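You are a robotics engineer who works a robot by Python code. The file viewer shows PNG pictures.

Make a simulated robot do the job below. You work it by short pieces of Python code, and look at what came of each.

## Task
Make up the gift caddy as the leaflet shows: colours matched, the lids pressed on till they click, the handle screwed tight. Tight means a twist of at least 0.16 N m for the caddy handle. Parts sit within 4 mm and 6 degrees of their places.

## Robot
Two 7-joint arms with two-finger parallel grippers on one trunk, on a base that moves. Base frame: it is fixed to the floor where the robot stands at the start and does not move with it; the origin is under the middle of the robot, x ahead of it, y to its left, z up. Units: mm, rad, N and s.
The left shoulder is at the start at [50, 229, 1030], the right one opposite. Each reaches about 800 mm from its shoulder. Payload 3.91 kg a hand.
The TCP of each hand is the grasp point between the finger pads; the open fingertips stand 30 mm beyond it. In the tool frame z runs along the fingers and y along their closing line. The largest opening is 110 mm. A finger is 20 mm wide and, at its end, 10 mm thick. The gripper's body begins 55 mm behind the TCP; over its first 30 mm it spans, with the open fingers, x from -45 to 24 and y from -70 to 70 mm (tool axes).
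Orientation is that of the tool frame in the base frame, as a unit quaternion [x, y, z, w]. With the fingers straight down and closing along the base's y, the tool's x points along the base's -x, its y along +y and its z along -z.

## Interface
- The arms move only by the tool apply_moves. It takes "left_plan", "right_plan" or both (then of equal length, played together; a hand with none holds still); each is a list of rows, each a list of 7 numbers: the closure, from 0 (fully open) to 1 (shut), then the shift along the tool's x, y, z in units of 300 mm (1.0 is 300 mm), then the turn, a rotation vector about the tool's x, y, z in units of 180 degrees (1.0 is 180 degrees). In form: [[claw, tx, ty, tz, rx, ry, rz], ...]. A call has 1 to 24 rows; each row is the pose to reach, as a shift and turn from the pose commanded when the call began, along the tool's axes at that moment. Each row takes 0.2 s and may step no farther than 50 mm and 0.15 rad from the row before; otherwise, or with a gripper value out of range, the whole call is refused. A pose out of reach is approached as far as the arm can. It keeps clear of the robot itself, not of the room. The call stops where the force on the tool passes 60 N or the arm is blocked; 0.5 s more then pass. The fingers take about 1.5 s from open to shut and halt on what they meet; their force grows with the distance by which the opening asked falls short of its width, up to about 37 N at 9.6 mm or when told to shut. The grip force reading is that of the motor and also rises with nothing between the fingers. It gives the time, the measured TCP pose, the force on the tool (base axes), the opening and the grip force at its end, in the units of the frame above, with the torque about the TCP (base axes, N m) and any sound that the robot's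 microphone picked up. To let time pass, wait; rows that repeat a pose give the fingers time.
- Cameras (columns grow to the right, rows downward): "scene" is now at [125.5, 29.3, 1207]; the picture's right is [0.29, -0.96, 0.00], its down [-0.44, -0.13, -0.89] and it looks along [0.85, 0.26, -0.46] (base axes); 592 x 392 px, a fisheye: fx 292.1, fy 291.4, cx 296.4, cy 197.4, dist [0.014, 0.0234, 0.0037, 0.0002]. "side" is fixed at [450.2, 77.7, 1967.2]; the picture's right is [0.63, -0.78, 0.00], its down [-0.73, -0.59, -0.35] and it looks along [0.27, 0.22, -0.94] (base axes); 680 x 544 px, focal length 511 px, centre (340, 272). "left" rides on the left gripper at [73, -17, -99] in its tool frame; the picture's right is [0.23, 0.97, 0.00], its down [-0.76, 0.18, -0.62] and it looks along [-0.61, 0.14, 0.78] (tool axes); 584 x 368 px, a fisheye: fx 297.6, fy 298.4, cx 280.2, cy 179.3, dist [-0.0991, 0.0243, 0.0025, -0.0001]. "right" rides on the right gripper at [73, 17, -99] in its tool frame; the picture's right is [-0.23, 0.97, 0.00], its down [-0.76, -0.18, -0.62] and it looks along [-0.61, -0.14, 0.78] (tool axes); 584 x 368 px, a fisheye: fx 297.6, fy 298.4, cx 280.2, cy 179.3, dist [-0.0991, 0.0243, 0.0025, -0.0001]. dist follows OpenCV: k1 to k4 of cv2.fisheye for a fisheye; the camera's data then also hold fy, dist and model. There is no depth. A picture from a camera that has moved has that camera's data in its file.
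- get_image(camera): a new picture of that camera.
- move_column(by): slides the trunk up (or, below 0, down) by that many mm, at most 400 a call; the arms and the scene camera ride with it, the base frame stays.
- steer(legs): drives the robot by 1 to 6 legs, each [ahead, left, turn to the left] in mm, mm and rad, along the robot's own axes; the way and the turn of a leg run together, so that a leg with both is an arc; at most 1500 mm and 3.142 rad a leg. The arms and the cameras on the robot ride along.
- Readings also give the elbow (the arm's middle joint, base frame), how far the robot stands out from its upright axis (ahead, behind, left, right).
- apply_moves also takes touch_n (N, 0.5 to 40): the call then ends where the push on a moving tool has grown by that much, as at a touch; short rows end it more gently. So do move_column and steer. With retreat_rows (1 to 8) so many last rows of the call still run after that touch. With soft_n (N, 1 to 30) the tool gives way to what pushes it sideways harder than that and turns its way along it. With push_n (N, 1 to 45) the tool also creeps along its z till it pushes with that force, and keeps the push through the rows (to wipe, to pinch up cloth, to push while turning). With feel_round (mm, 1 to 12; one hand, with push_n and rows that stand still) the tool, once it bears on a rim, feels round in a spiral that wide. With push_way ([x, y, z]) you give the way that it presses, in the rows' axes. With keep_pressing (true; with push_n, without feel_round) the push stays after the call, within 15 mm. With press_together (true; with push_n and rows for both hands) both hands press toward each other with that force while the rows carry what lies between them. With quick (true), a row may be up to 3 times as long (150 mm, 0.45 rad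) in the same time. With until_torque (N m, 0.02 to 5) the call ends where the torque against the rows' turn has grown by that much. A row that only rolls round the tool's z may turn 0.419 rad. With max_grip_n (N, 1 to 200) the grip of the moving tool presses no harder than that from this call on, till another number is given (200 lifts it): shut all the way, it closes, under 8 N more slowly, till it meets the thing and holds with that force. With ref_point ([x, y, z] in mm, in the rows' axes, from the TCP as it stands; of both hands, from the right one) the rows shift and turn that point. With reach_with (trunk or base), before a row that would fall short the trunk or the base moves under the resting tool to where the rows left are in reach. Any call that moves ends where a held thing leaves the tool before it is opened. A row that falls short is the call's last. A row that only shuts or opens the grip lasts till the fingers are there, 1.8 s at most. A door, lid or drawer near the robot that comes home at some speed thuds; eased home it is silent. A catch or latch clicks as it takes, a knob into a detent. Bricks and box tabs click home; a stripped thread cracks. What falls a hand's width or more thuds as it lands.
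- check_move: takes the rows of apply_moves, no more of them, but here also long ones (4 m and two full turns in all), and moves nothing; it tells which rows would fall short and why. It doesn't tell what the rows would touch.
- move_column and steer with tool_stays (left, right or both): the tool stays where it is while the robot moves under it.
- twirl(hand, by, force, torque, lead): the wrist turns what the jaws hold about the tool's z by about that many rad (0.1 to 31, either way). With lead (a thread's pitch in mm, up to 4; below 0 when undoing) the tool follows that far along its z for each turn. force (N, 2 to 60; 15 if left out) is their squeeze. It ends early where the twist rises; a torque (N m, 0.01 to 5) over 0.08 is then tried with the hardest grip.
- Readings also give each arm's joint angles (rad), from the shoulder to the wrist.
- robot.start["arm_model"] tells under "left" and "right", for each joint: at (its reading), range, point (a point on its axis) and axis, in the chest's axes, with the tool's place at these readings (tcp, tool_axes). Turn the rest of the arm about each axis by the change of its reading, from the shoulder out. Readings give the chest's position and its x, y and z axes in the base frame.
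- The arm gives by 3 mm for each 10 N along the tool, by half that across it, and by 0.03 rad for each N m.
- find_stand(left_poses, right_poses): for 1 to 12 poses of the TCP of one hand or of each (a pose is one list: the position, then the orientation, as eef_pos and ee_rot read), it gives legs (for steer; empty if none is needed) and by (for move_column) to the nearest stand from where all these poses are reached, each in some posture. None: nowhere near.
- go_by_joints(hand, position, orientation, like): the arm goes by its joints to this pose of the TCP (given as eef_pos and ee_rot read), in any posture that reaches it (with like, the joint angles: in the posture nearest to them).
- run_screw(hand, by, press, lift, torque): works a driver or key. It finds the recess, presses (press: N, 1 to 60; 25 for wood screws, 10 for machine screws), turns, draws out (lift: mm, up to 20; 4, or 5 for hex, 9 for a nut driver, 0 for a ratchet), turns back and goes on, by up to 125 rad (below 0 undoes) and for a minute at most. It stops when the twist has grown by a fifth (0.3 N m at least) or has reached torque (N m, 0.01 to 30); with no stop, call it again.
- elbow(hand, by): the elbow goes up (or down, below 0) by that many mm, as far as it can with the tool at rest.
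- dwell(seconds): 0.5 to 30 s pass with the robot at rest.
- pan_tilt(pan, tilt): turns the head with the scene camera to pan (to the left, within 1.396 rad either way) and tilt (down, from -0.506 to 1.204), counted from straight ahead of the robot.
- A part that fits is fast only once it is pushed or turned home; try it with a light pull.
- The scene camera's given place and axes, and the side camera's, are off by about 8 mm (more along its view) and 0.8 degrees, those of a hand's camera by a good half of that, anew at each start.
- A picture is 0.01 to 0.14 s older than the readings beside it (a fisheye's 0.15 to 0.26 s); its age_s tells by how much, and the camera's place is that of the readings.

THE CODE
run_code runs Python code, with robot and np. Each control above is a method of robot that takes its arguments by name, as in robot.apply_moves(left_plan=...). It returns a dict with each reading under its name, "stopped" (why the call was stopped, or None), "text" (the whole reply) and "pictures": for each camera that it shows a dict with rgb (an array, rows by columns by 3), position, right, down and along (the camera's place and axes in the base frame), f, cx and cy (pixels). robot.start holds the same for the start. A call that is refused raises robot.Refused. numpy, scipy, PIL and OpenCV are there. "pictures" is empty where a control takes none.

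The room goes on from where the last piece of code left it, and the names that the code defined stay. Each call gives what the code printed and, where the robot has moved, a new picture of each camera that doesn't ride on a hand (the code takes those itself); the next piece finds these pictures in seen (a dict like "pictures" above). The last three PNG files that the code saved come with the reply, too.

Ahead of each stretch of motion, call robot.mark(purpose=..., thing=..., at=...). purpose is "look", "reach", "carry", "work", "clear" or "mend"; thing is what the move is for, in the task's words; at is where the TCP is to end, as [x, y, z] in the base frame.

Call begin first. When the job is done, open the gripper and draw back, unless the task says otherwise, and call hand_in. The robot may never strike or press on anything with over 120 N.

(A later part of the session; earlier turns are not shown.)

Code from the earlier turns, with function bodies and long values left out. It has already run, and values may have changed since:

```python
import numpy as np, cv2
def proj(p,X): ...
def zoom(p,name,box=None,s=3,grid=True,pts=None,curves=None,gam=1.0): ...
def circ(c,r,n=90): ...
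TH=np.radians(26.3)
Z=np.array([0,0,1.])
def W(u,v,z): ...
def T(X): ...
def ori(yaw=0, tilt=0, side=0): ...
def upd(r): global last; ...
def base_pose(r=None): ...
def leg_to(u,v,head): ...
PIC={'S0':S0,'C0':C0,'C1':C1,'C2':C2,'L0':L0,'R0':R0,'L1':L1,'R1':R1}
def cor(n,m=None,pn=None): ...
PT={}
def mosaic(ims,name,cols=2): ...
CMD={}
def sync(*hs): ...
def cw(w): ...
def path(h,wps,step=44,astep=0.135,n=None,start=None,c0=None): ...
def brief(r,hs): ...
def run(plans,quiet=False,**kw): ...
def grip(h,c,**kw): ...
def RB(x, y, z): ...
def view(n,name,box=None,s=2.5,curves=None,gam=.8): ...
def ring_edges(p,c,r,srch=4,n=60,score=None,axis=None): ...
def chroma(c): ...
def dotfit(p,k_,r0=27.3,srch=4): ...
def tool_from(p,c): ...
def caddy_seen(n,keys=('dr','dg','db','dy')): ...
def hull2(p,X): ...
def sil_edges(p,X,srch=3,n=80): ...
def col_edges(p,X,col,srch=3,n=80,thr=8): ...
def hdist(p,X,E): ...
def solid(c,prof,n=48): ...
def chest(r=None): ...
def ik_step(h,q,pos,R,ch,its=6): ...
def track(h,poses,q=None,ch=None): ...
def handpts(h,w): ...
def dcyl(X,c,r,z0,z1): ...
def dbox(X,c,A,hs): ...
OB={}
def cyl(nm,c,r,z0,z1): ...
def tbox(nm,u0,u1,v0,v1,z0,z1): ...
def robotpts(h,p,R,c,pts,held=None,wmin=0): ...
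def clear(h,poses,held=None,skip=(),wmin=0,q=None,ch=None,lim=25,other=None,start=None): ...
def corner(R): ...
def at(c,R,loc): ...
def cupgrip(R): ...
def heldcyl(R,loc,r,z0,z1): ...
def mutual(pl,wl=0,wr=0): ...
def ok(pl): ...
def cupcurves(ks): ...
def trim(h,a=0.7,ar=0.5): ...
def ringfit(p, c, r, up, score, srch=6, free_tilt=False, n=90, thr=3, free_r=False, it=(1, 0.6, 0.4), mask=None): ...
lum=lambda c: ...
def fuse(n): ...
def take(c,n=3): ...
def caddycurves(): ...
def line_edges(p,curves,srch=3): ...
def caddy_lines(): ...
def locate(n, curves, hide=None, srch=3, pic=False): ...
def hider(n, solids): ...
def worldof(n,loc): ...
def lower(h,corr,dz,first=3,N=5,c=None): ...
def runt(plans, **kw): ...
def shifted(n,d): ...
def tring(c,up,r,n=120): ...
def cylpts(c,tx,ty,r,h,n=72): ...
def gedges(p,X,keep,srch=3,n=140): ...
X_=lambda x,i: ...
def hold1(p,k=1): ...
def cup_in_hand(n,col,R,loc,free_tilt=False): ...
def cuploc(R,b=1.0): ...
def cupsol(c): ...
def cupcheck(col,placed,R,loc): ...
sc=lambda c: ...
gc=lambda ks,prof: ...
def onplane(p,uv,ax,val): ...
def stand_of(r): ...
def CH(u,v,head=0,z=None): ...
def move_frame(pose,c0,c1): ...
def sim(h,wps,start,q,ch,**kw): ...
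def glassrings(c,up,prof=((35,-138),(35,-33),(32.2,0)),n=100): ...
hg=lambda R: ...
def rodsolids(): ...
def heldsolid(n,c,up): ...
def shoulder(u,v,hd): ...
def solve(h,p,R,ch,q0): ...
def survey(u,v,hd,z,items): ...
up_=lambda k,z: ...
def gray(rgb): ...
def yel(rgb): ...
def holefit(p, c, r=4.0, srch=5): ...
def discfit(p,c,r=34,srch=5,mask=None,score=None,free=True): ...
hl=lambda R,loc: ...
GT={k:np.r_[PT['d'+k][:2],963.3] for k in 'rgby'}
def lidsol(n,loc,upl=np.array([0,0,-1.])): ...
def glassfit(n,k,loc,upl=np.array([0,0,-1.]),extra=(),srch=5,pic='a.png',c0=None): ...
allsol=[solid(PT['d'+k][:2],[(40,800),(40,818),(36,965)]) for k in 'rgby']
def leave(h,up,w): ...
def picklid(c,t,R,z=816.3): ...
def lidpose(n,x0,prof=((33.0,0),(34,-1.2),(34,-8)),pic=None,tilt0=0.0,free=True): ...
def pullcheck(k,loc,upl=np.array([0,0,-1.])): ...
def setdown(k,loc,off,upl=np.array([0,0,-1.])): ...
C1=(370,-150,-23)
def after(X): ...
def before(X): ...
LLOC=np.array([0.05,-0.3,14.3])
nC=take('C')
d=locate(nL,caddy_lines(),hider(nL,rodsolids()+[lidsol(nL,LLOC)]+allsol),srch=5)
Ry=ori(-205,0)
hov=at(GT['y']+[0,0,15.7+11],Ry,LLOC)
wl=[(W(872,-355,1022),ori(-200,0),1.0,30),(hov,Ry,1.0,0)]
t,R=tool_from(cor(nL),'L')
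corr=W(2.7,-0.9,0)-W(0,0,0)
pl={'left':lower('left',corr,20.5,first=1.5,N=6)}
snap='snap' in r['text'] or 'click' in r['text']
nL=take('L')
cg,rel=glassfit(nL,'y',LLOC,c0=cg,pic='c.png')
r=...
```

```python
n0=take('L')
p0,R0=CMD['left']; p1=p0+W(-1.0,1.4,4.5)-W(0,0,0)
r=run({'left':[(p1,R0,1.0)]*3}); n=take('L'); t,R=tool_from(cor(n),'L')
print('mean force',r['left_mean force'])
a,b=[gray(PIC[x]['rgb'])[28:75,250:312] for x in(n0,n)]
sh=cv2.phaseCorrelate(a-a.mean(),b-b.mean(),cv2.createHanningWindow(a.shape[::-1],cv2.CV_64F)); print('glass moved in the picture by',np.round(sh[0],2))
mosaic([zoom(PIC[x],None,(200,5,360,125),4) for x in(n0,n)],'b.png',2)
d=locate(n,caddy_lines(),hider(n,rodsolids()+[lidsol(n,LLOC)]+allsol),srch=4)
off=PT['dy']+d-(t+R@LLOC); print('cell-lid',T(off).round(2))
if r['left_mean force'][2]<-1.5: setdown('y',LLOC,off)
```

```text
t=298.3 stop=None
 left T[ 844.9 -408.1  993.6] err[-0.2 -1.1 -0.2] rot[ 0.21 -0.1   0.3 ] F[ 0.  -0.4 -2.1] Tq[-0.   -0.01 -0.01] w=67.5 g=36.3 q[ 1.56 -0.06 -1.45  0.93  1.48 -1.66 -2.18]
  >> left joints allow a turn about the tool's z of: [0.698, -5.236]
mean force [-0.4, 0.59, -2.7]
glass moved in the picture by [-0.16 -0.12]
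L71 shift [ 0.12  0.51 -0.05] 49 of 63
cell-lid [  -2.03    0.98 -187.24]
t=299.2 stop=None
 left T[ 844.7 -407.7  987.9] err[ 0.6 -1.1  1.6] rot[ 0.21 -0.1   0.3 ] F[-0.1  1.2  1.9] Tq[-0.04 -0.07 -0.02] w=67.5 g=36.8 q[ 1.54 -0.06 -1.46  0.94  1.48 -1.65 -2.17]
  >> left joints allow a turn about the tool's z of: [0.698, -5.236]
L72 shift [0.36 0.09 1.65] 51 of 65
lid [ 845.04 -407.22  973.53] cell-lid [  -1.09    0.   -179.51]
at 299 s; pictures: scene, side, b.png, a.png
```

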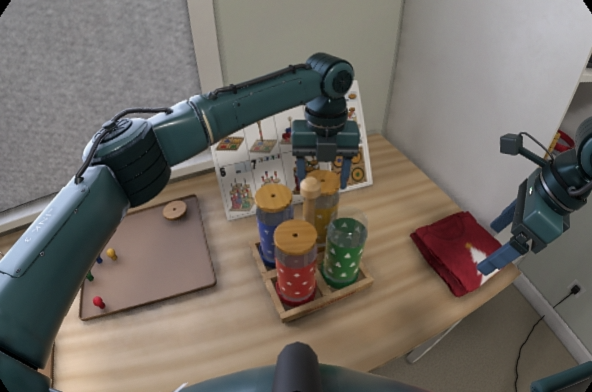

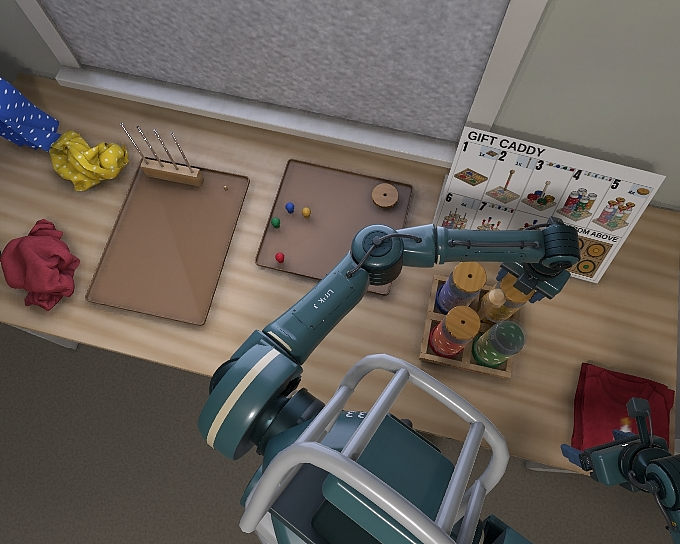

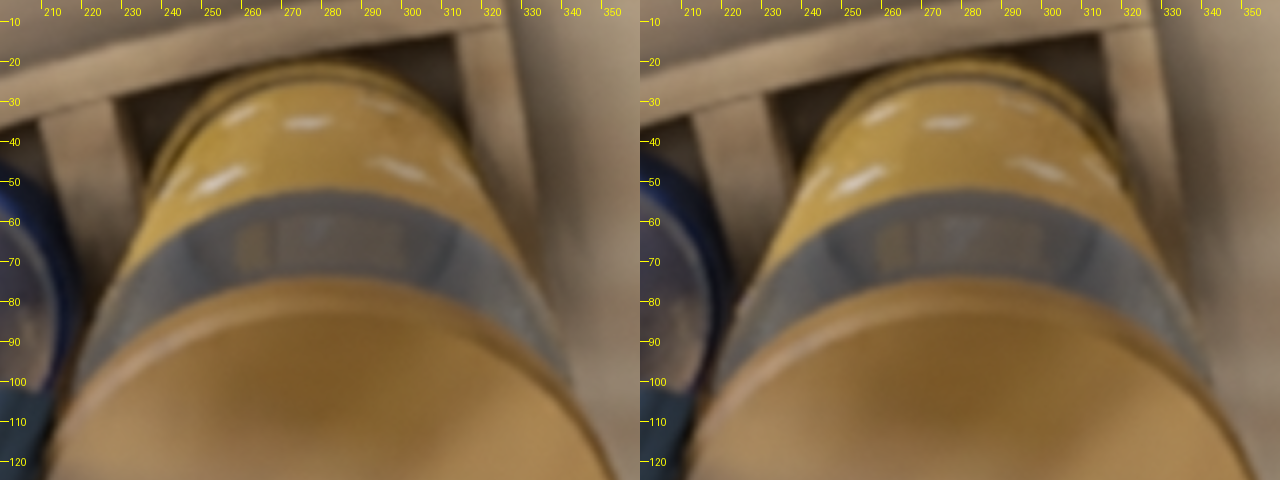

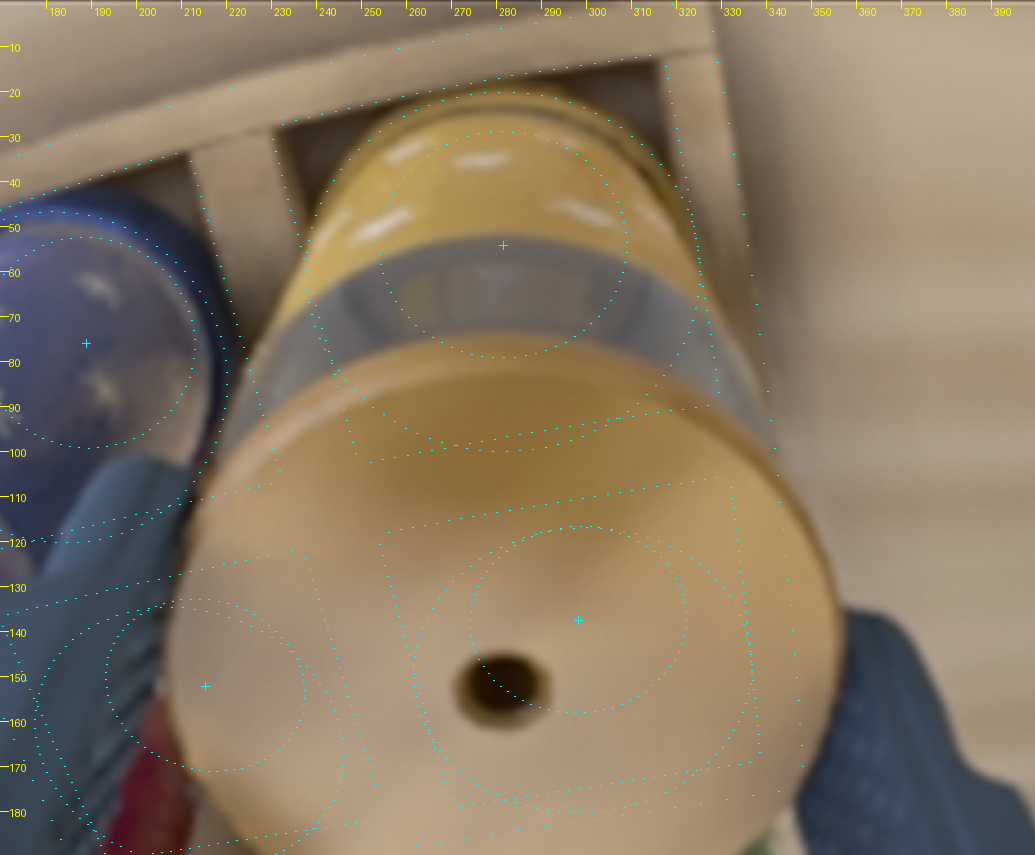

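```python
cyl('gy',PT['dy'][:2],35.3,795,973)
CMD['left']=(CMD['left'][0]+[0,0,0.8],CMD['left'][1])
p0,R0,wl=leave('left',30,80)
Rl=ori(-180,-14); ML=np.array([0,0,22.0])
gl_=at(np.r_[PT['ld'][:2],796.5],Rl,ML); pre=gl_+[0,0,42]
wl+=[(W(872,-345,1020),ori(-200,0),cw(80),25),(W(915,-170,990),ori(-187,-8),cw(80),70),(pre,Rl,cw(78),0)]
pl={'left':path('left',wl,c0=cw(80),astep=.145)}
clear('left',pl['left']+[(gl_,Rl,cw(77))],lim=40)
good=ok({'left':pl['left']+[(gl_,Rl,cw(77))]})
Rg=ori(-178,-14)
_=sim('left',[(at(np.r_[GT['g'][:2],968.5],Rg,ML),Rg,cw(80),0)],(at(np.r_[GT['g'][:2],990],Rg,ML),Rg),[1.55,-0.06,-1.45,1.3,1.5,-1.6,-1.4],chest(),c0=cw(80))
```

```text
left 14 rows; ik err 0.0 q [ 1.25  0.58 -1.5   0.88  1.25 -1.15 -2.36] limit margin [1.38 0.34 1.07 0.85 1.35 0.3  0.64] elbow [ 803.   79. 1078.]
    [(0.2, 'finger', 'gb', 4), (0.3, 'finger', 'table', 13), (3.3, 'finger', 'gy', 0), (4.9, 'finger', 'ld', 13), (24.0, 'body', 'knob', 0)]
every row is in reach
left 2 rows; ik err 0.0 q [ 1.61 -0.07 -1.57  1.43  1.38 -1.66 -1.21] limit margin [1.33 0.33 1.   1.09 1.46 0.32 1.78] elbow [ 772. -119. 1172.]
    [(4.5, 'finger', 'gg', 1), (13.4, 'finger', 'gr', 1)]
at 299 s; pictures: scene, side
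```

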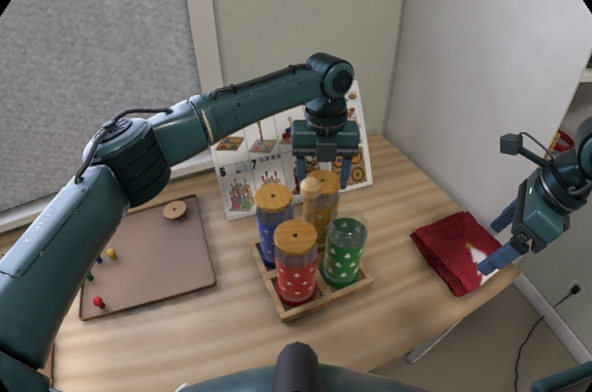

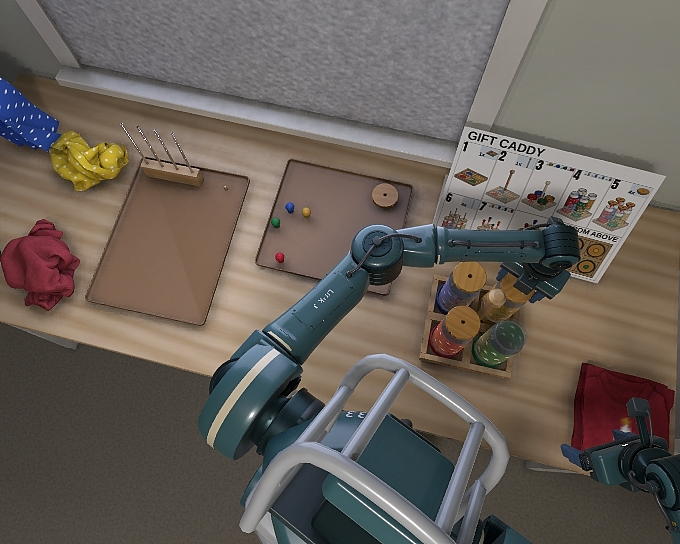

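```python
p0,R0,wl=leave('left',36,80)
wl+=[(W(872,-345,1030),ori(-200,0),cw(80),25),(W(915,-175,1015),ori(-187,-8),cw(80),60),(pre,Rl,cw(78),0)]
pl={'left':path('left',wl,c0=cw(80),astep=.145)}
clear('left',pl['left'],lim=40)
if ok(pl):
    robot.mark(purpose='clear',thing='lid on the yellow glass',at=(p0+[0,0,36]).round().tolist())
    grip('left',cw(80)); assert last['left_width']>76
    robot.mark(purpose='reach',thing='fourth lid',at=gl_.round().tolist())
    run(pl)
    nL=take('L'); nC=take('C'); p=cor(nL)
    h,rh,e=holefit(p,PT['ld']); c,r_,e2,E=discfit(p,PT['ld']-[0,0,1]); t,R=tool_from(p,'L')
    print(T(h).round(2),rh,T(c).round(2),r_,e2,'tool',T(t).round(2),'cmd',T(CMD['left'][0]).round(2),'mid point',T(t+R@ML).round(2))
    zoom(p,'a.png',None,2,pts=E,curves=[proj(p,circ(h,rh))])
    view(nC,'b.png',(235,160,385,330),6,[circ(np.r_[PT[k][:2],930.3],35) for k in('dg',)]+[circ(np.r_[PT[k][:2],972],34) for k in('dr','db','dy')])
```

```text
left 13 rows; ik err 0.0 q [ 1.32  0.62 -1.49  0.97  1.26 -1.23 -2.34] limit margin [1.37 0.34 1.08 0.9  1.34 0.28 0.66] elbow [ 806.   91. 1097.]
    [(3.8, 'finger', 'gy', 0), (15.1, 'finger', 'gb', 0), (24.5, 'body', 'knob', 0), (26.5, 'finger', 'ld', 12)]
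every row is in reach
t=300.2 stop=None
 left T[ 844.8 -407.6  988. ] err[ 0.7 -1.1  0.9] rot[ 0.21 -0.1   0.3 ] F[0.  0.  0.6] Tq[-0.03  0.01  0.  ] w=80.5 g=0.1 q[ 1.54 -0.06 -1.45  0.94  1.48 -1.65 -2.17]
  >> left joints allow a turn about the tool's z of: [0.698, -5.236]
t=303.3 stop=None
 left T[1079.8  -98.4  859.3] err[-0.6 -0.5 -0.5] rot[-0.19  0.12  0.12] F[-0.7  0.2  0. ] Tq[0.03 0.02 0.  ] w=79.1 g=0.1 q[ 1.31  0.62 -1.46  0.97  1.24 -1.24 -2.34]
  >> left joints allow a turn about the tool's z of: [0.698, -5.411]
[1086.53  -96.47  800.73] 3.8320248698909682 [1086.66  -96.99  799.73] 34.651174064524774 0.08183102274630727 tool [1079.89  -98.8   860.09] cmd [1080.42  -97.89  859.85] mid point [1085.17  -98.88  838.73]
at 303 s; pictures: scene, side, a.png, b.png
```

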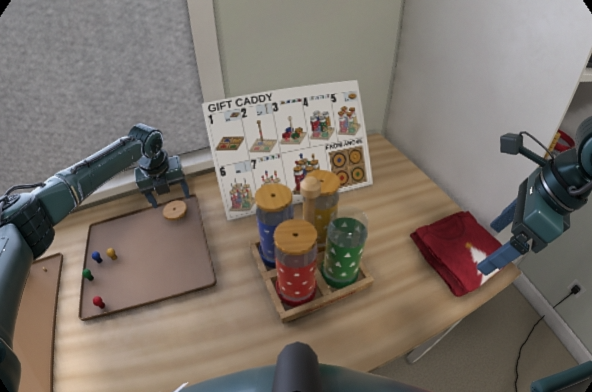

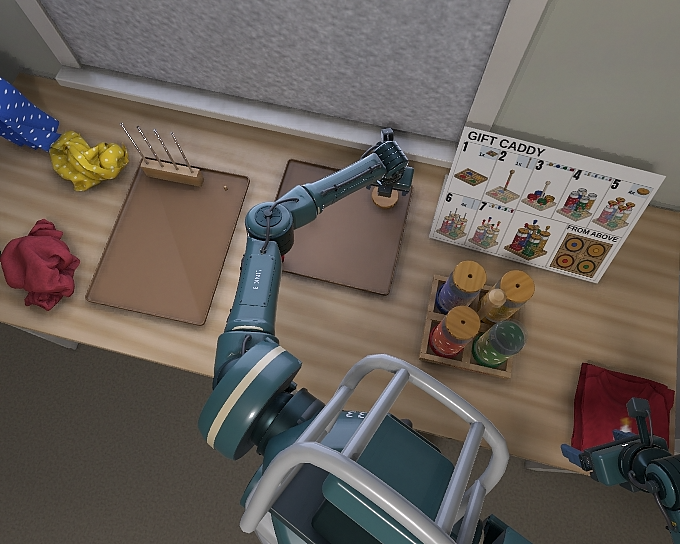

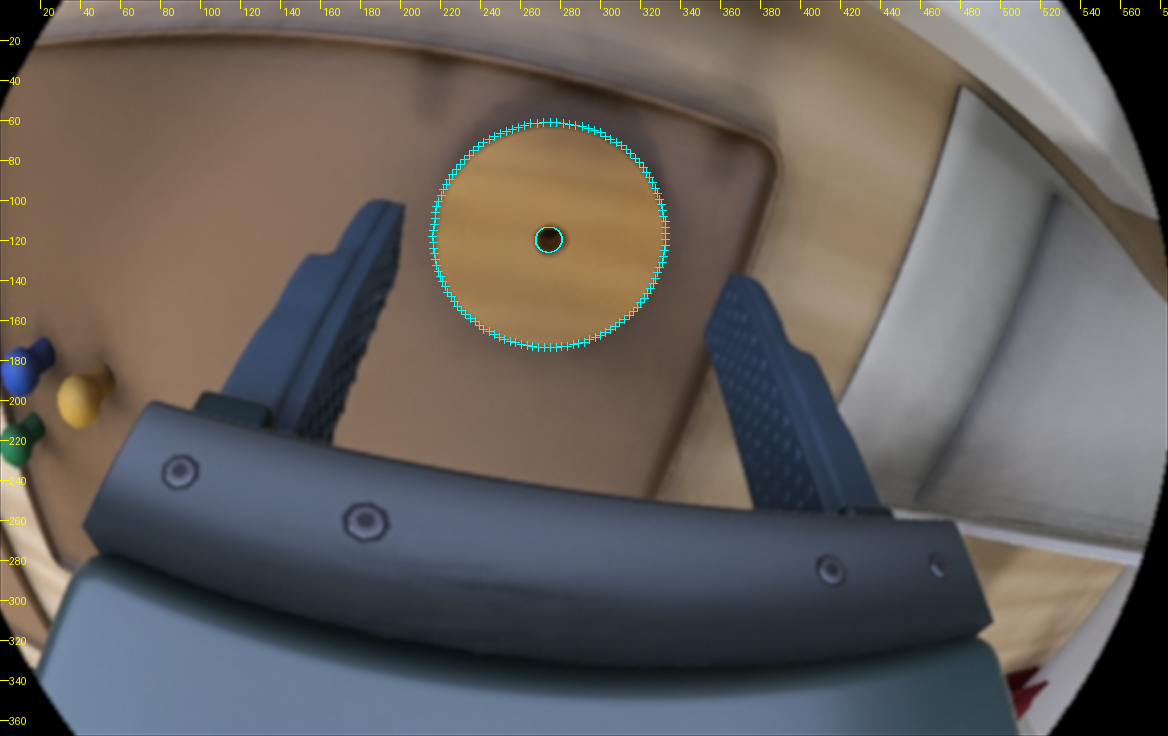

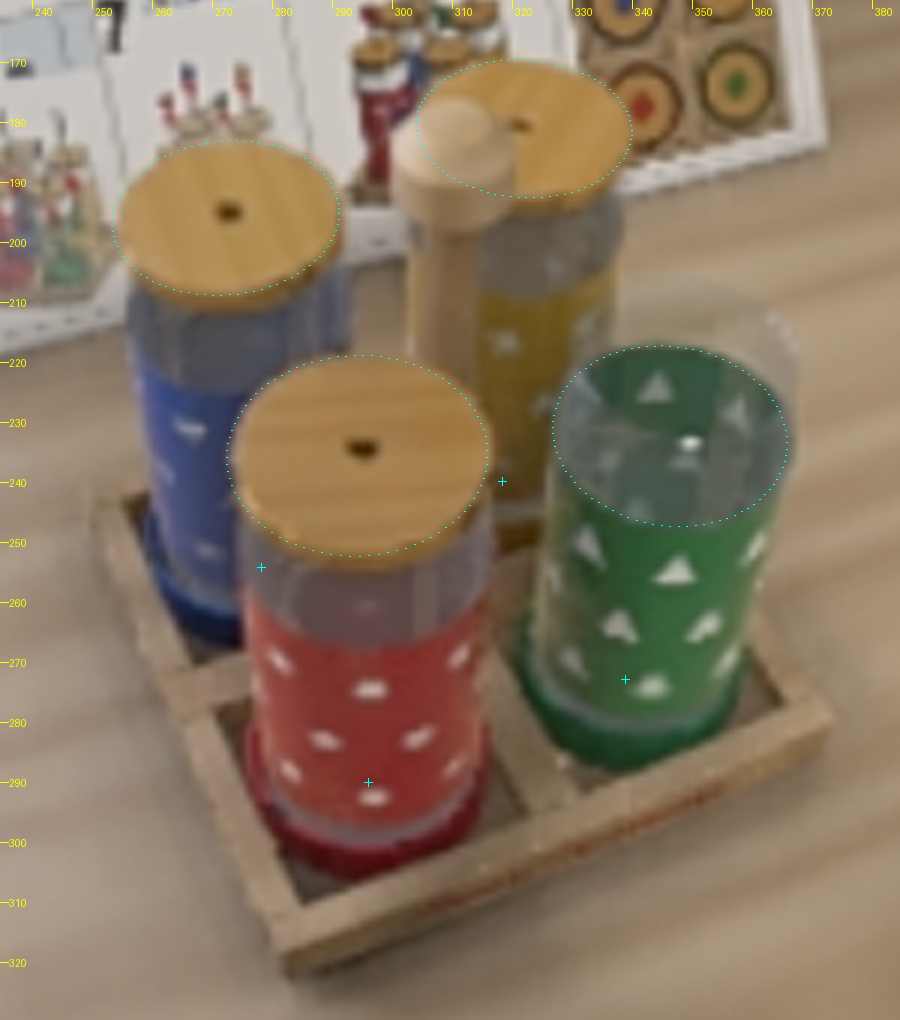

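```python
g=CMD['left'][0]+np.r_[(0.5*(c+h)-(t+R@ML))[:2]*0.85,-42.3]
pl={'left':path('left',[(g,Rl,cw(77),0)],step=18)}
assert ok(pl)
r=run(pl); assert not r['stopped']
r=run({'left':[(g,Rl,1.0)]},max_grip_n=200); assert 65<last['left_width']<70
nL=take('L'); p=cor(nL); t,R=tool_from(p,'L')
h2,rh,e=holefit(p,h); c2,r_,e2,E=discfit(p,c,mask=hider(nL,[]))
LLOC=R.T@(np.r_[0.5*(h2+c2)[:2],800.7]-t); upl=Rl.T@Z; print('lid top in tool',LLOC.round(2),upl.round(3),T(h2).round(2),T(c2).round(2),r_)
l0,u0=lidpose(nL,LLOC,tilt0=-np.radians(14),pic='c.png'); print(u0)
OB.pop('ld',None)
Rg=ori(-178,-14)
hov=at(GT['g']+[0,0,15.7+11],Rg,LLOC); p1=CMD['left'][0]
wl=[(p1+[0,0,45],Rl,1.0,25),(W(790,-190,1032),Rg,1.0,70),(W(712,-345,1032),Rg,1.0,30),(hov+W(-5,0,14)-W(0,0,0),Rg,1.0,10),(hov,Rg,1.0,0)]
pl={'left':path('left',wl,step=42)}
clear('left',pl['left'],hl(Rl,LLOC),wmin=68,lim=30); mutual(pl,68,0); ok(pl)
```

```text
every row is in reach
t=304.3 stop=None
 left T[1081.6  -97.4  816.2] err[-0.  -1.3 -1.3] rot[-0.19  0.12  0.12] F[ 0.2  0.9 -0.5] Tq[ 0.01 -0.03  0.  ] w=77.2 g=0.1 q[ 1.25  0.57 -1.5   0.87  1.26 -1.14 -2.37]
  >> left joints allow a turn about the tool's z of: [0.524, -5.585]
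t=305.4 stop=None
 left T[1081.4  -97.3  816. ] err[-0.2 -1.3 -1.5] rot[-0.19  0.12  0.12] F[-0.2 -0.9  0. ] Tq[-0.01  0.    0.  ] w=67.4 g=36.7 q[ 1.25  0.57 -1.5   0.87  1.26 -1.14 -2.37]
  >> left joints allow a turn about the tool's z of: [0.524, -5.585]
lid top in tool [ 1.19 -0.32 16.43] [ 0.242  0.    -0.97 ] [1087.08  -97.1   800.73] [1086.54  -97.32  799.73] 34.71731721628179
L74 lid at [ 2.55 -0.48 13.95] tilt deg [ -0.1 -15.7] err 0.24 hole res [1.05 0.03]
[ 0.26994067 -0.0015637  -0.96287569]
left 17 rows; ik err 0.0 q [ 1.58 -0.07 -1.49  1.42  1.34 -1.74 -1.23] limit margin [1.36 0.33 1.07 0.45 1.43 0.18 0.64] elbow [ 772. -120. 1165.]
    [(10.0, 'held', 'gg', 16), (10.1, 'finger', 'gg', 16), (10.9, 'held', 'table', 0), (11.1, 'finger', 'table', 0), (16.2, 'held', 'knob', 14), (19.4, 'finger', 'gr', 15), (21.2, 'held', 'gr', 14), (24.4, 'finger', 'knob', 12), (24.9, 'held', 'rod', 14)]
between the arms (93, 'wrist', 'cam', 16)
every row is in reach
at 305 s; pictures: scene, side, c.png
```

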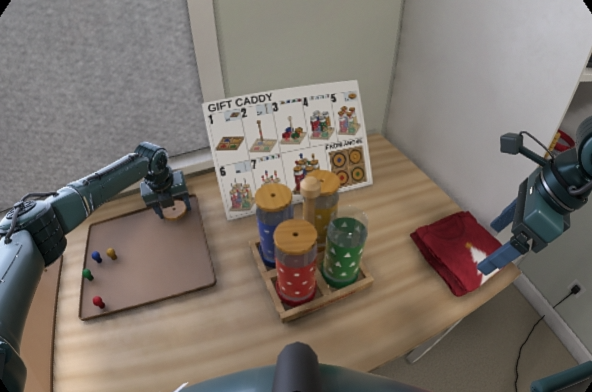

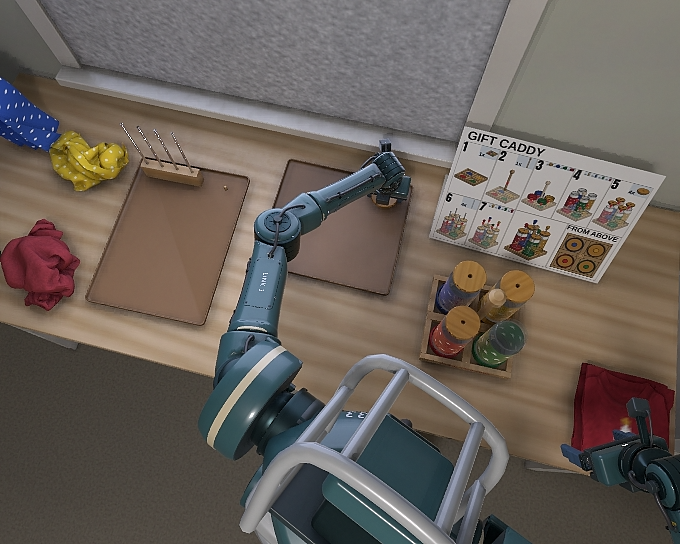

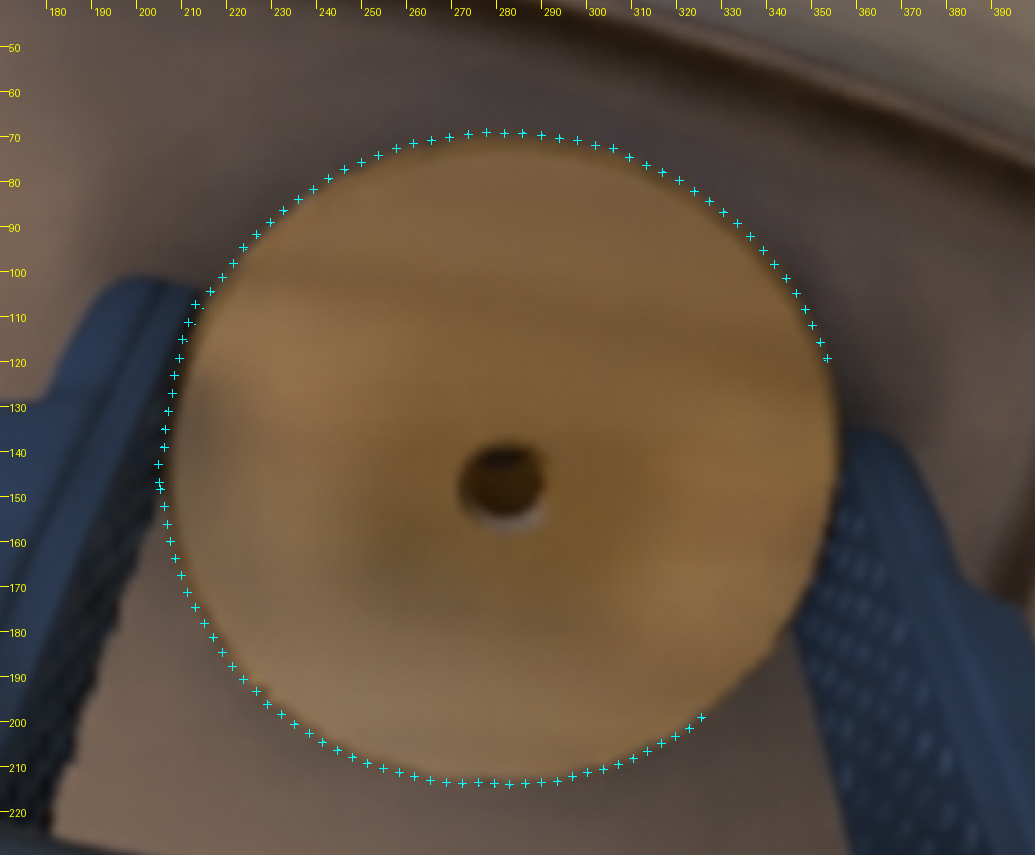

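```python
robot.mark(purpose='carry',thing='lid for the green glass',at=(hov-[0,0,17]).round().tolist())
r=run(pl); assert not r['stopped']
nL=take('L'); l1,u1=lidpose(nL,LLOC,tilt0=-np.radians(14),pic='c.png')
cg,rel=glassfit(nL,'g',LLOC+(l1-l0),upl)
t,R=tool_from(cor(nL),'L'); print('cmd-tool',T(CMD['left'][0]-t).round(2))
```

```text
t=309.2 stop=None
 left T[ 741.1 -406.8 1003.3] err[ 2.8  0.4 -2.4] rot[0.05 0.13 0.03] F[ 0.4 -0.2 -0.7] Tq[-0.01 -0.02 -0.02] w=67.4 g=37.4 q[ 1.63 -0.07 -1.56  1.42  1.4  -1.67 -1.22]
  >> left joints allow a turn about the tool's z of: [1.745, -4.363]
L75 lid at [ 1.89 -0.29 15.14] tilt deg [  0.9 -15.9] err 0.22 hole res [ 1.29 -0.06]
L75 glass [ 745.58 -405.99  930.3 ] lid [ 745.35 -406.99  986.91] glass-lid [  0.23   1.   -23.61] n 29 err 0.10
cmd-tool [-2.34  0.16  1.76]
at 309 s; pictures: scene, side, c.png, a.png
```

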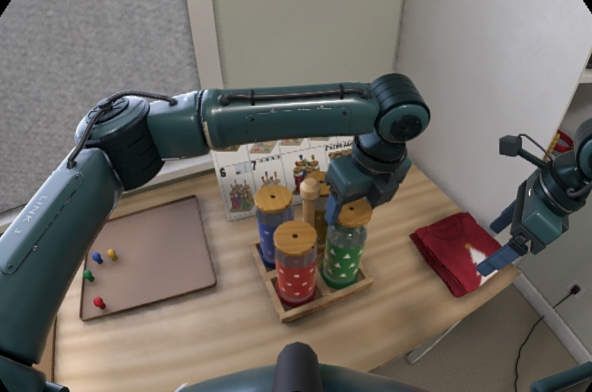

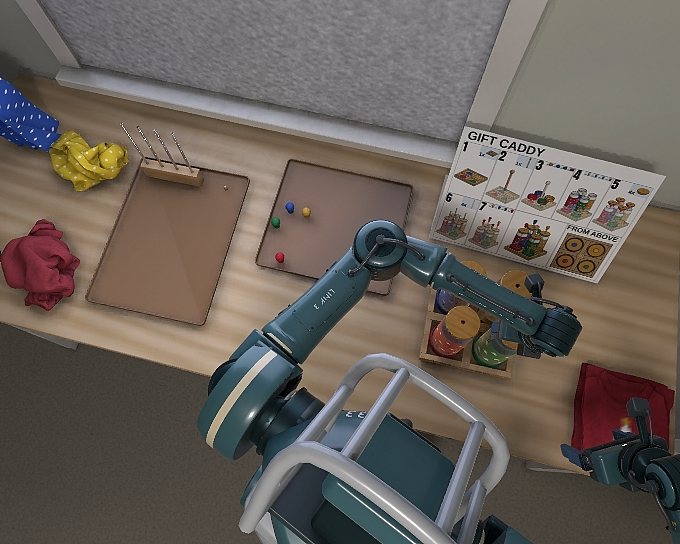

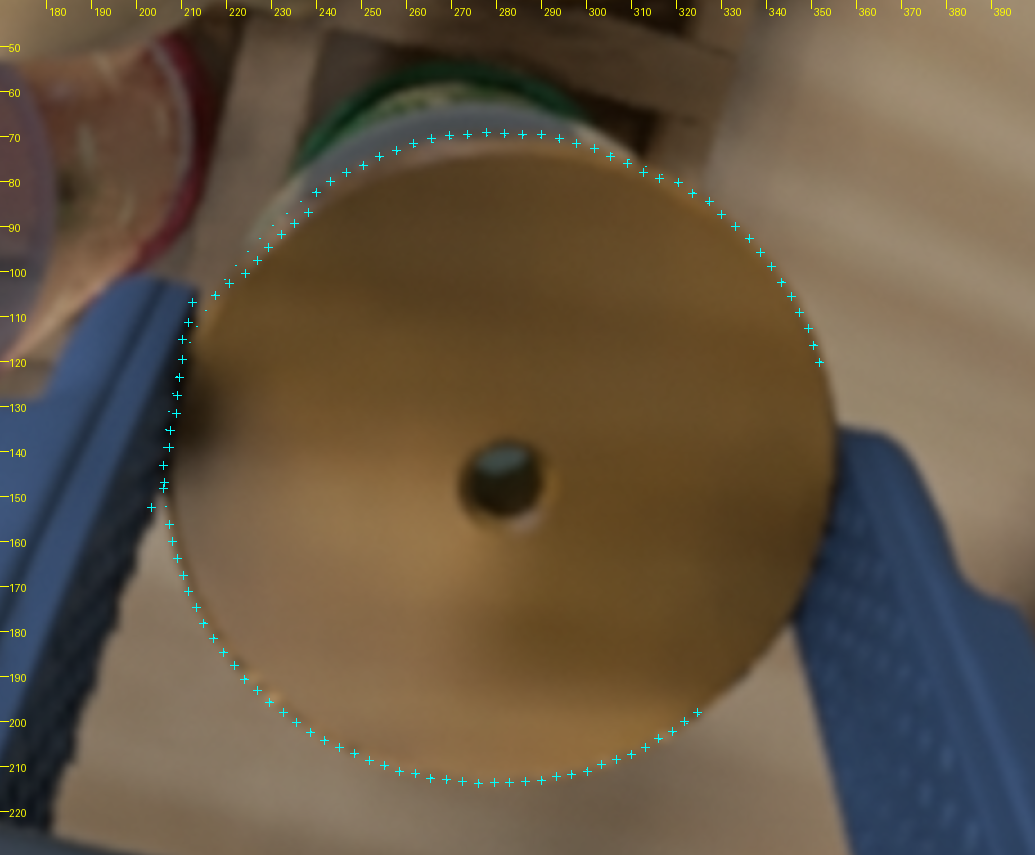

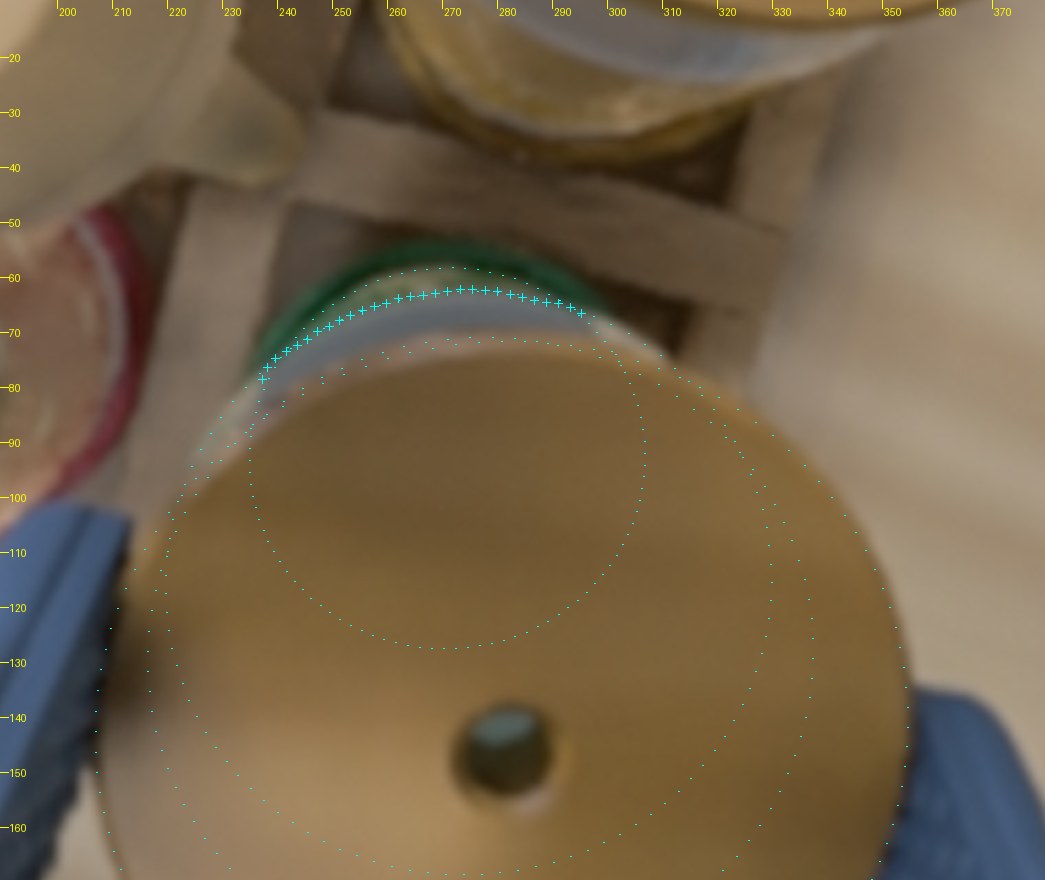

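```python
corr=W(-0.4,0.9,0)-W(0,0,0)
pl={'left':lower('left',corr,19.5,first=2.5,N=6)}
robot.mark(purpose='work',thing='lid on the green glass',at=(pl['left'][-1][0]+[0,0,3]).round().tolist())
r=runt(pl,touch_n=7)
snap='snap' in r['text'] or 'click' in r['text']
nL=take('L'); cg,rel=glassfit(nL,'g',LLOC,upl,c0=cg,pic='c.png')
if snap:
    extra=0 if r['stopped'] else 0.35*max(0,r['left_contact_force'][2])+1
    p0,R0=CMD['left']; p1=p0+[0,0,5.5+extra]
    r=run({'left':[(p1,R0,1.0)]*3}); n=take('L'); t,R=tool_from(cor(n),'L')
    print('mean force',r['left_mean force'])
    mosaic([zoom(PIC[x],None,(200,25,360,145),4) for x in(nL,n)],'b.png',2)
    d=locate(n,caddy_lines(),hider(n,rodsolids()+[lidsol(n,LLOC,upl)]+allsol),srch=4)
    off=PT['dg']+d-(t+R@LLOC); print('cell-lid',T(off).round(2))
    if r['left_mean force'][2]<-1.5: setdown('g',LLOC,off,upl)
```

```text
t=310.7 stop=None
 left T[ 739.2 -406.9  988. ] err[ 1.3 -0.7  1.8] rot[-0.07  0.04 -0.1 ] F[0.1 0.7 5. ] Tq[-0.02 -0.04  0.  ] w=67.4 g=37.0 q[ 1.6  -0.07 -1.58  1.43  1.38 -1.65 -1.21]
  >> left joints allow a turn about the tool's z of: [1.745, -4.363]
  >> heard: snap
L76 glass [ 744.68 -406.84  930.3 ] lid [ 744.09 -406.91  972.63] glass-lid [ 0.59  0.06 -9.33] n 27 err 0.09
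t=311.6 stop=None
 left T[ 737.6 -406.9  993.6] err[-0.3 -0.7 -0.8] rot[ 0.04  0.02 -0.08] F[ 0.4  0.5 -2.6] Tq[ 0.04  0.02 -0.01] w=67.4 g=36.9 q[ 1.62 -0.07 -1.57  1.43  1.4  -1.66 -1.22]
  >> left joints allow a turn about the tool's z of: [1.745, -4.363]
mean force [0.0, 0.01, -2.04]
L77 shift [0.14 0.29 3.82] 43 of 53
cell-lid [   0.41    0.29 -182.08]
t=313.1 stop=stopped in row 3 (left hand): the force on the tool changed by as much as was asked; the commanded pose now lies on the row's line, as far along as the tool got
 left T[ 738.5 -407.   988.5] err[ 0.4 -0.9  1.6] rot[ 0.01 -0.09 -0.09] F[-0.2 -0.4 -0.8] Tq[-0.03 -0.03  0.04] w=67.4 g=37.3 q[ 1.61 -0.07 -1.58  1.43  1.39 -1.65 -1.21]
  >> left joints allow a turn about the tool's z of: [1.745, -4.363]
  >> stopped in row 3 (left hand): the force on the tool changed by as much as was asked; the commanded pose now lies on the row's line, as far along as the tool got
L78 shift [-0.28  0.67  2.99] 44 of 48
lid [ 743.42 -406.6   973.25] cell-lid [  -0.29    0.62 -177.98]
at 313 s; pictures: scene, side, c.png, b.png, a.png
```

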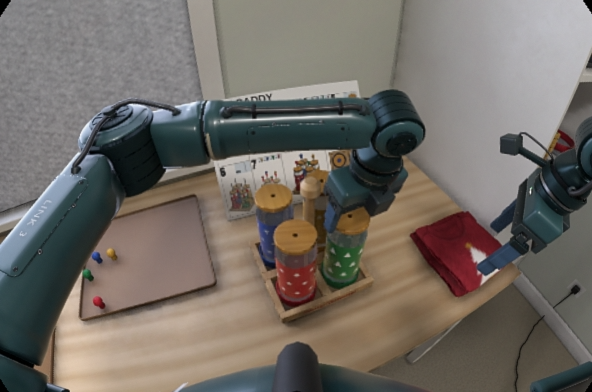

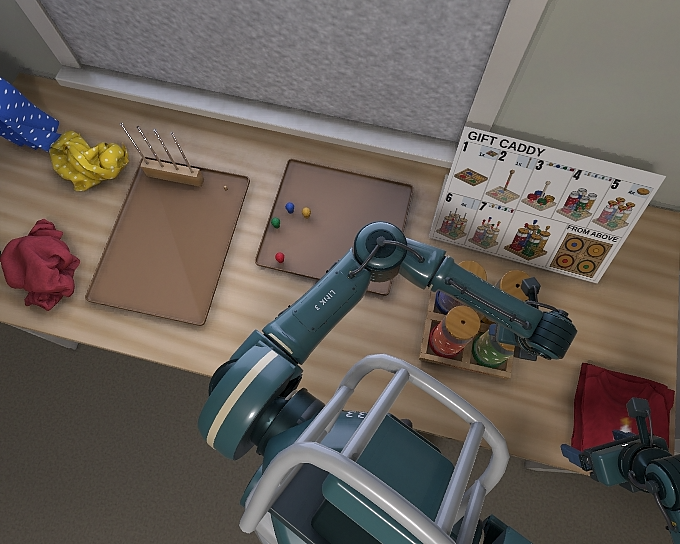

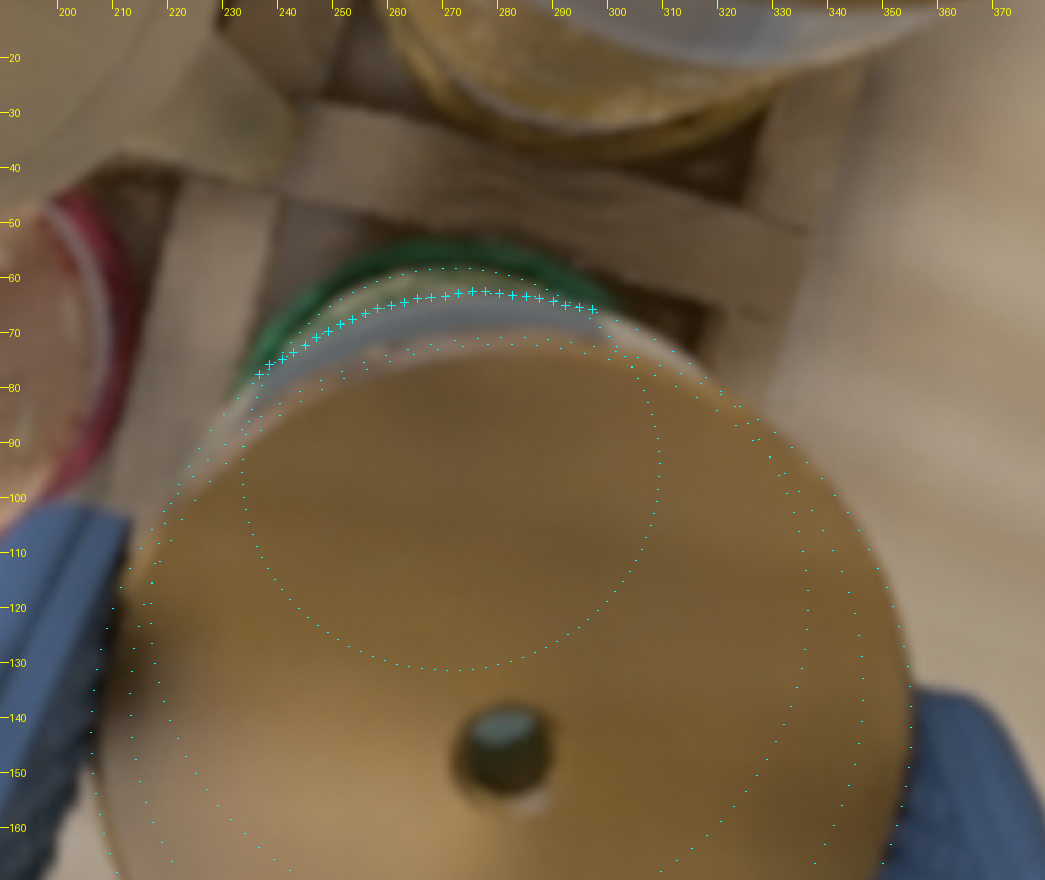

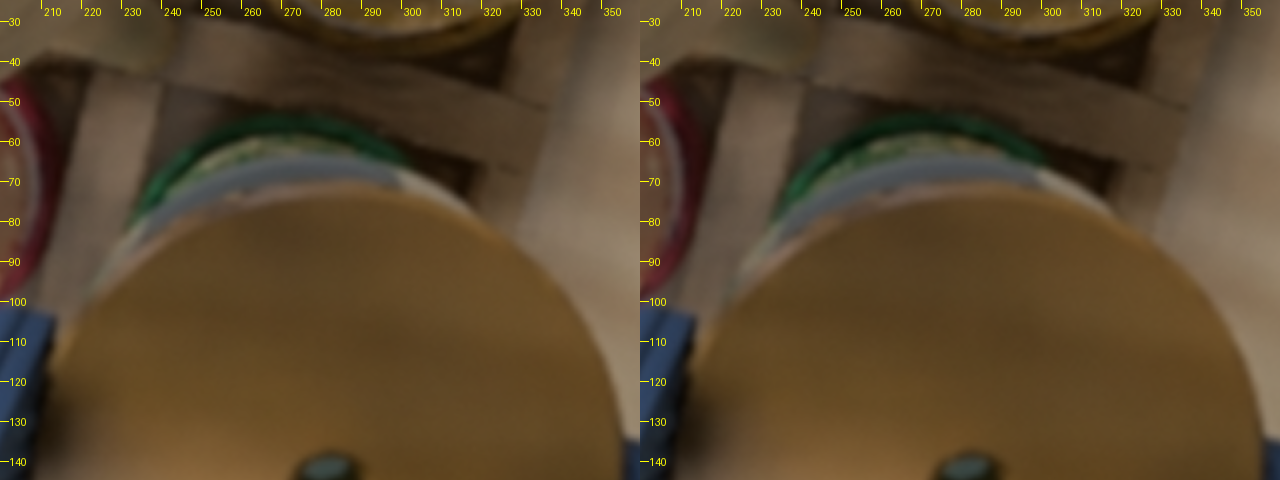

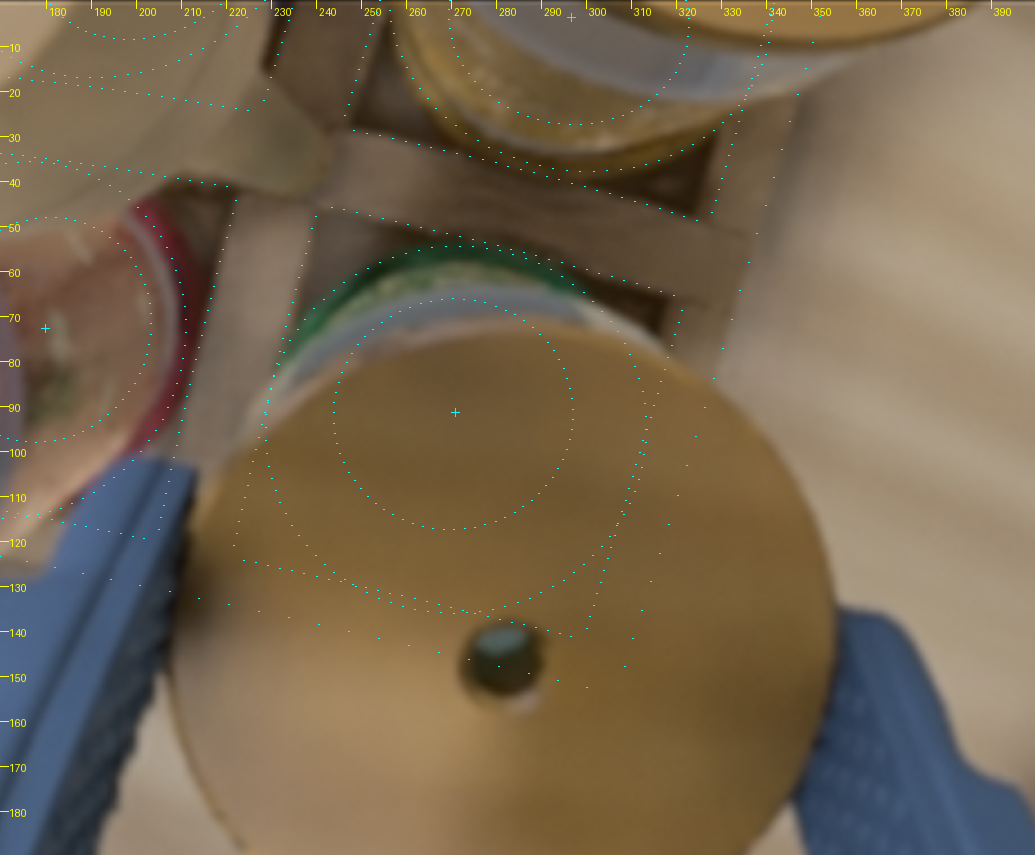

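```python
cyl('gg',PT['dg'][:2],35.3,795,973)
p0,R0=CMD['left']
pl={'left':path('left',[(p0+W(-10,0,40)-W(0,0,0),R0,cw(80),0)],c0=cw(80),step=25)}
pl={'left':path('left',[(p0+[0,0,22],R0,cw(80),8),(p0+W(-12,0,42)-W(0,0,0),R0,cw(80),0)],c0=cw(80),step=30)}
clear('left',pl['left'])
C2=(370,-55,-23.4)
DV=W(0,94,0)-W(0,0,0); p,R,c_=pl['left'][-1]; tr0=track('left',pl['left'])[-1]; best={}
for s in np.linspace(0,1,20):
    for part,(X,rad) in robotpts('left',p,R,c_,tr0[2]).items():
        for nm,f in OB.items():
            dd=f(X+s*DV).min()-rad
            if dd<best.get((part,nm),40): best[(part,nm)]=round(dd,1)
print(best)
if ok(pl) and min(best.values())>15:
    robot.mark(purpose='clear',thing='lid on the green glass',at=pl['left'][-1][0].round().tolist())
    grip('left',cw(80)); assert last['left_width']>76
    r=run(pl); assert not r['stopped']
    robot.mark(purpose='reach',thing='first straw',at=np.r_[PT['s1'][:2],998].round().tolist())
    r=upd(robot.steer(legs=[leg_to(C2[0],C2[1],base_pose()[1])])); brief(r,['left']); assert not r['stopped']
    r=upd(robot.move_column(by=float(1262-last['chest position'][2]))); sync(); brief(r,['left','right'])
    print(T(np.r_[base_pose()[0],0]),np.degrees(base_pose()[1]-TH),last['chest position'],T(last['right_elbow']))
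    nL=take('L'); nC=take('C')
    view(nL,'a.png',None,2,[circ(np.r_[PT[k][:2],972.5],34) for k in('dr','db','dy','dg')])
    view(nC,'b.png',None,2,[circ(np.r_[PT[k][:2],972.5],34) for k in('dr','db','dy','dg')])
```

```text
left 3 rows; ik err 0.0 q [ 1.68 -0.08 -1.52  1.44  1.45 -1.72 -1.2 ] limit margin [1.28 0.32 1.   1.08 1.41 0.29 1.78] elbow [ 767. -121. 1196.]
    [(4.0, 'finger', 'gg', 0), (12.6, 'finger', 'gr', 0)]
{('finger', 'knob'): np.float64(31.0), ('finger', 'gg'): np.float64(26.8), ('finger', 'gr'): np.float64(26.8), ('finger', 'rod'): np.float64(39.7)}
every row is in reach
t=313.7 stop=None
 left T[ 738.5 -407.   988.5] err[ 0.4 -0.9 -0.8] rot[ 0.01 -0.09 -0.09] F[0.2 0.7 0.4] Tq[0.   0.   0.01] w=79.4 g=0.1 q[ 1.61 -0.07 -1.58  1.43  1.39 -1.65 -1.21]
  >> left joints allow a turn about the tool's z of: [1.745, -4.363]
t=314.8 stop=None
 left T[ 727.2 -406.  1031.2] err[ 1.1  0.1 -0.1] rot[ 0.01 -0.09 -0.09] F[-0.1 -0.2 -0.7] Tq[-0.03 -0.01  0.02] w=79.4 g=0.1 q[ 1.68 -0.08 -1.52  1.44  1.44 -1.72 -1.2 ]
  >> left joints allow a turn about the tool's z of: [1.745, -4.189]
t=316.4 stop=None
 left T[ 727.8 -311.8 1030.6] err[ 1.7 94.3 -0.7] rot[ 0.04  0.02 -0.08] F[-0.  -0.1 -0.4] Tq[-0.    0.04  0.03] w=79.4 g=0.1 q[ 1.68 -0.08 -1.52  1.44  1.44 -1.72 -1.2 ]
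t=319.0 stop=the arm was blocked (the scanner: something stands in the trunk's way); the commanded pose is now the measured one
 left T[ 727.7 -312.2 1062.2] err[0. 0. 0.] rot[0. 0. 0.] F[0.3 0.6 0. ] Tq[ 0.    0.01 -0.02] w=79.4 g=0.0 q[ 1.68 -0.08 -1.52  1.44  1.44 -1.72 -1.2 ]
 right T[ 558.2 -459.2 1064.7] err[0. 0. 0.] rot[0. 0. 0.] F[ 0.3 -0.1  0.4] Tq[ 0.01 -0.   -0.01] w=87.8 g=0.0 q[ 1.66  1.51 -1.43  2.32 -1.4   1.48 -0.05]
  >> stops so far: 1
  >> stopped: the arm was blocked (the scanner: something stands in the trunk's way); the commanded pose is now the measured one
[371.75723564 -54.67447072   0.        ] -23.393817575929525 [357.5, 115.7, 1191.2] [ 237.47407809 -580.2853283  1197.8       ]
at 319 s; pictures: scene, side, a.png, b.png
```

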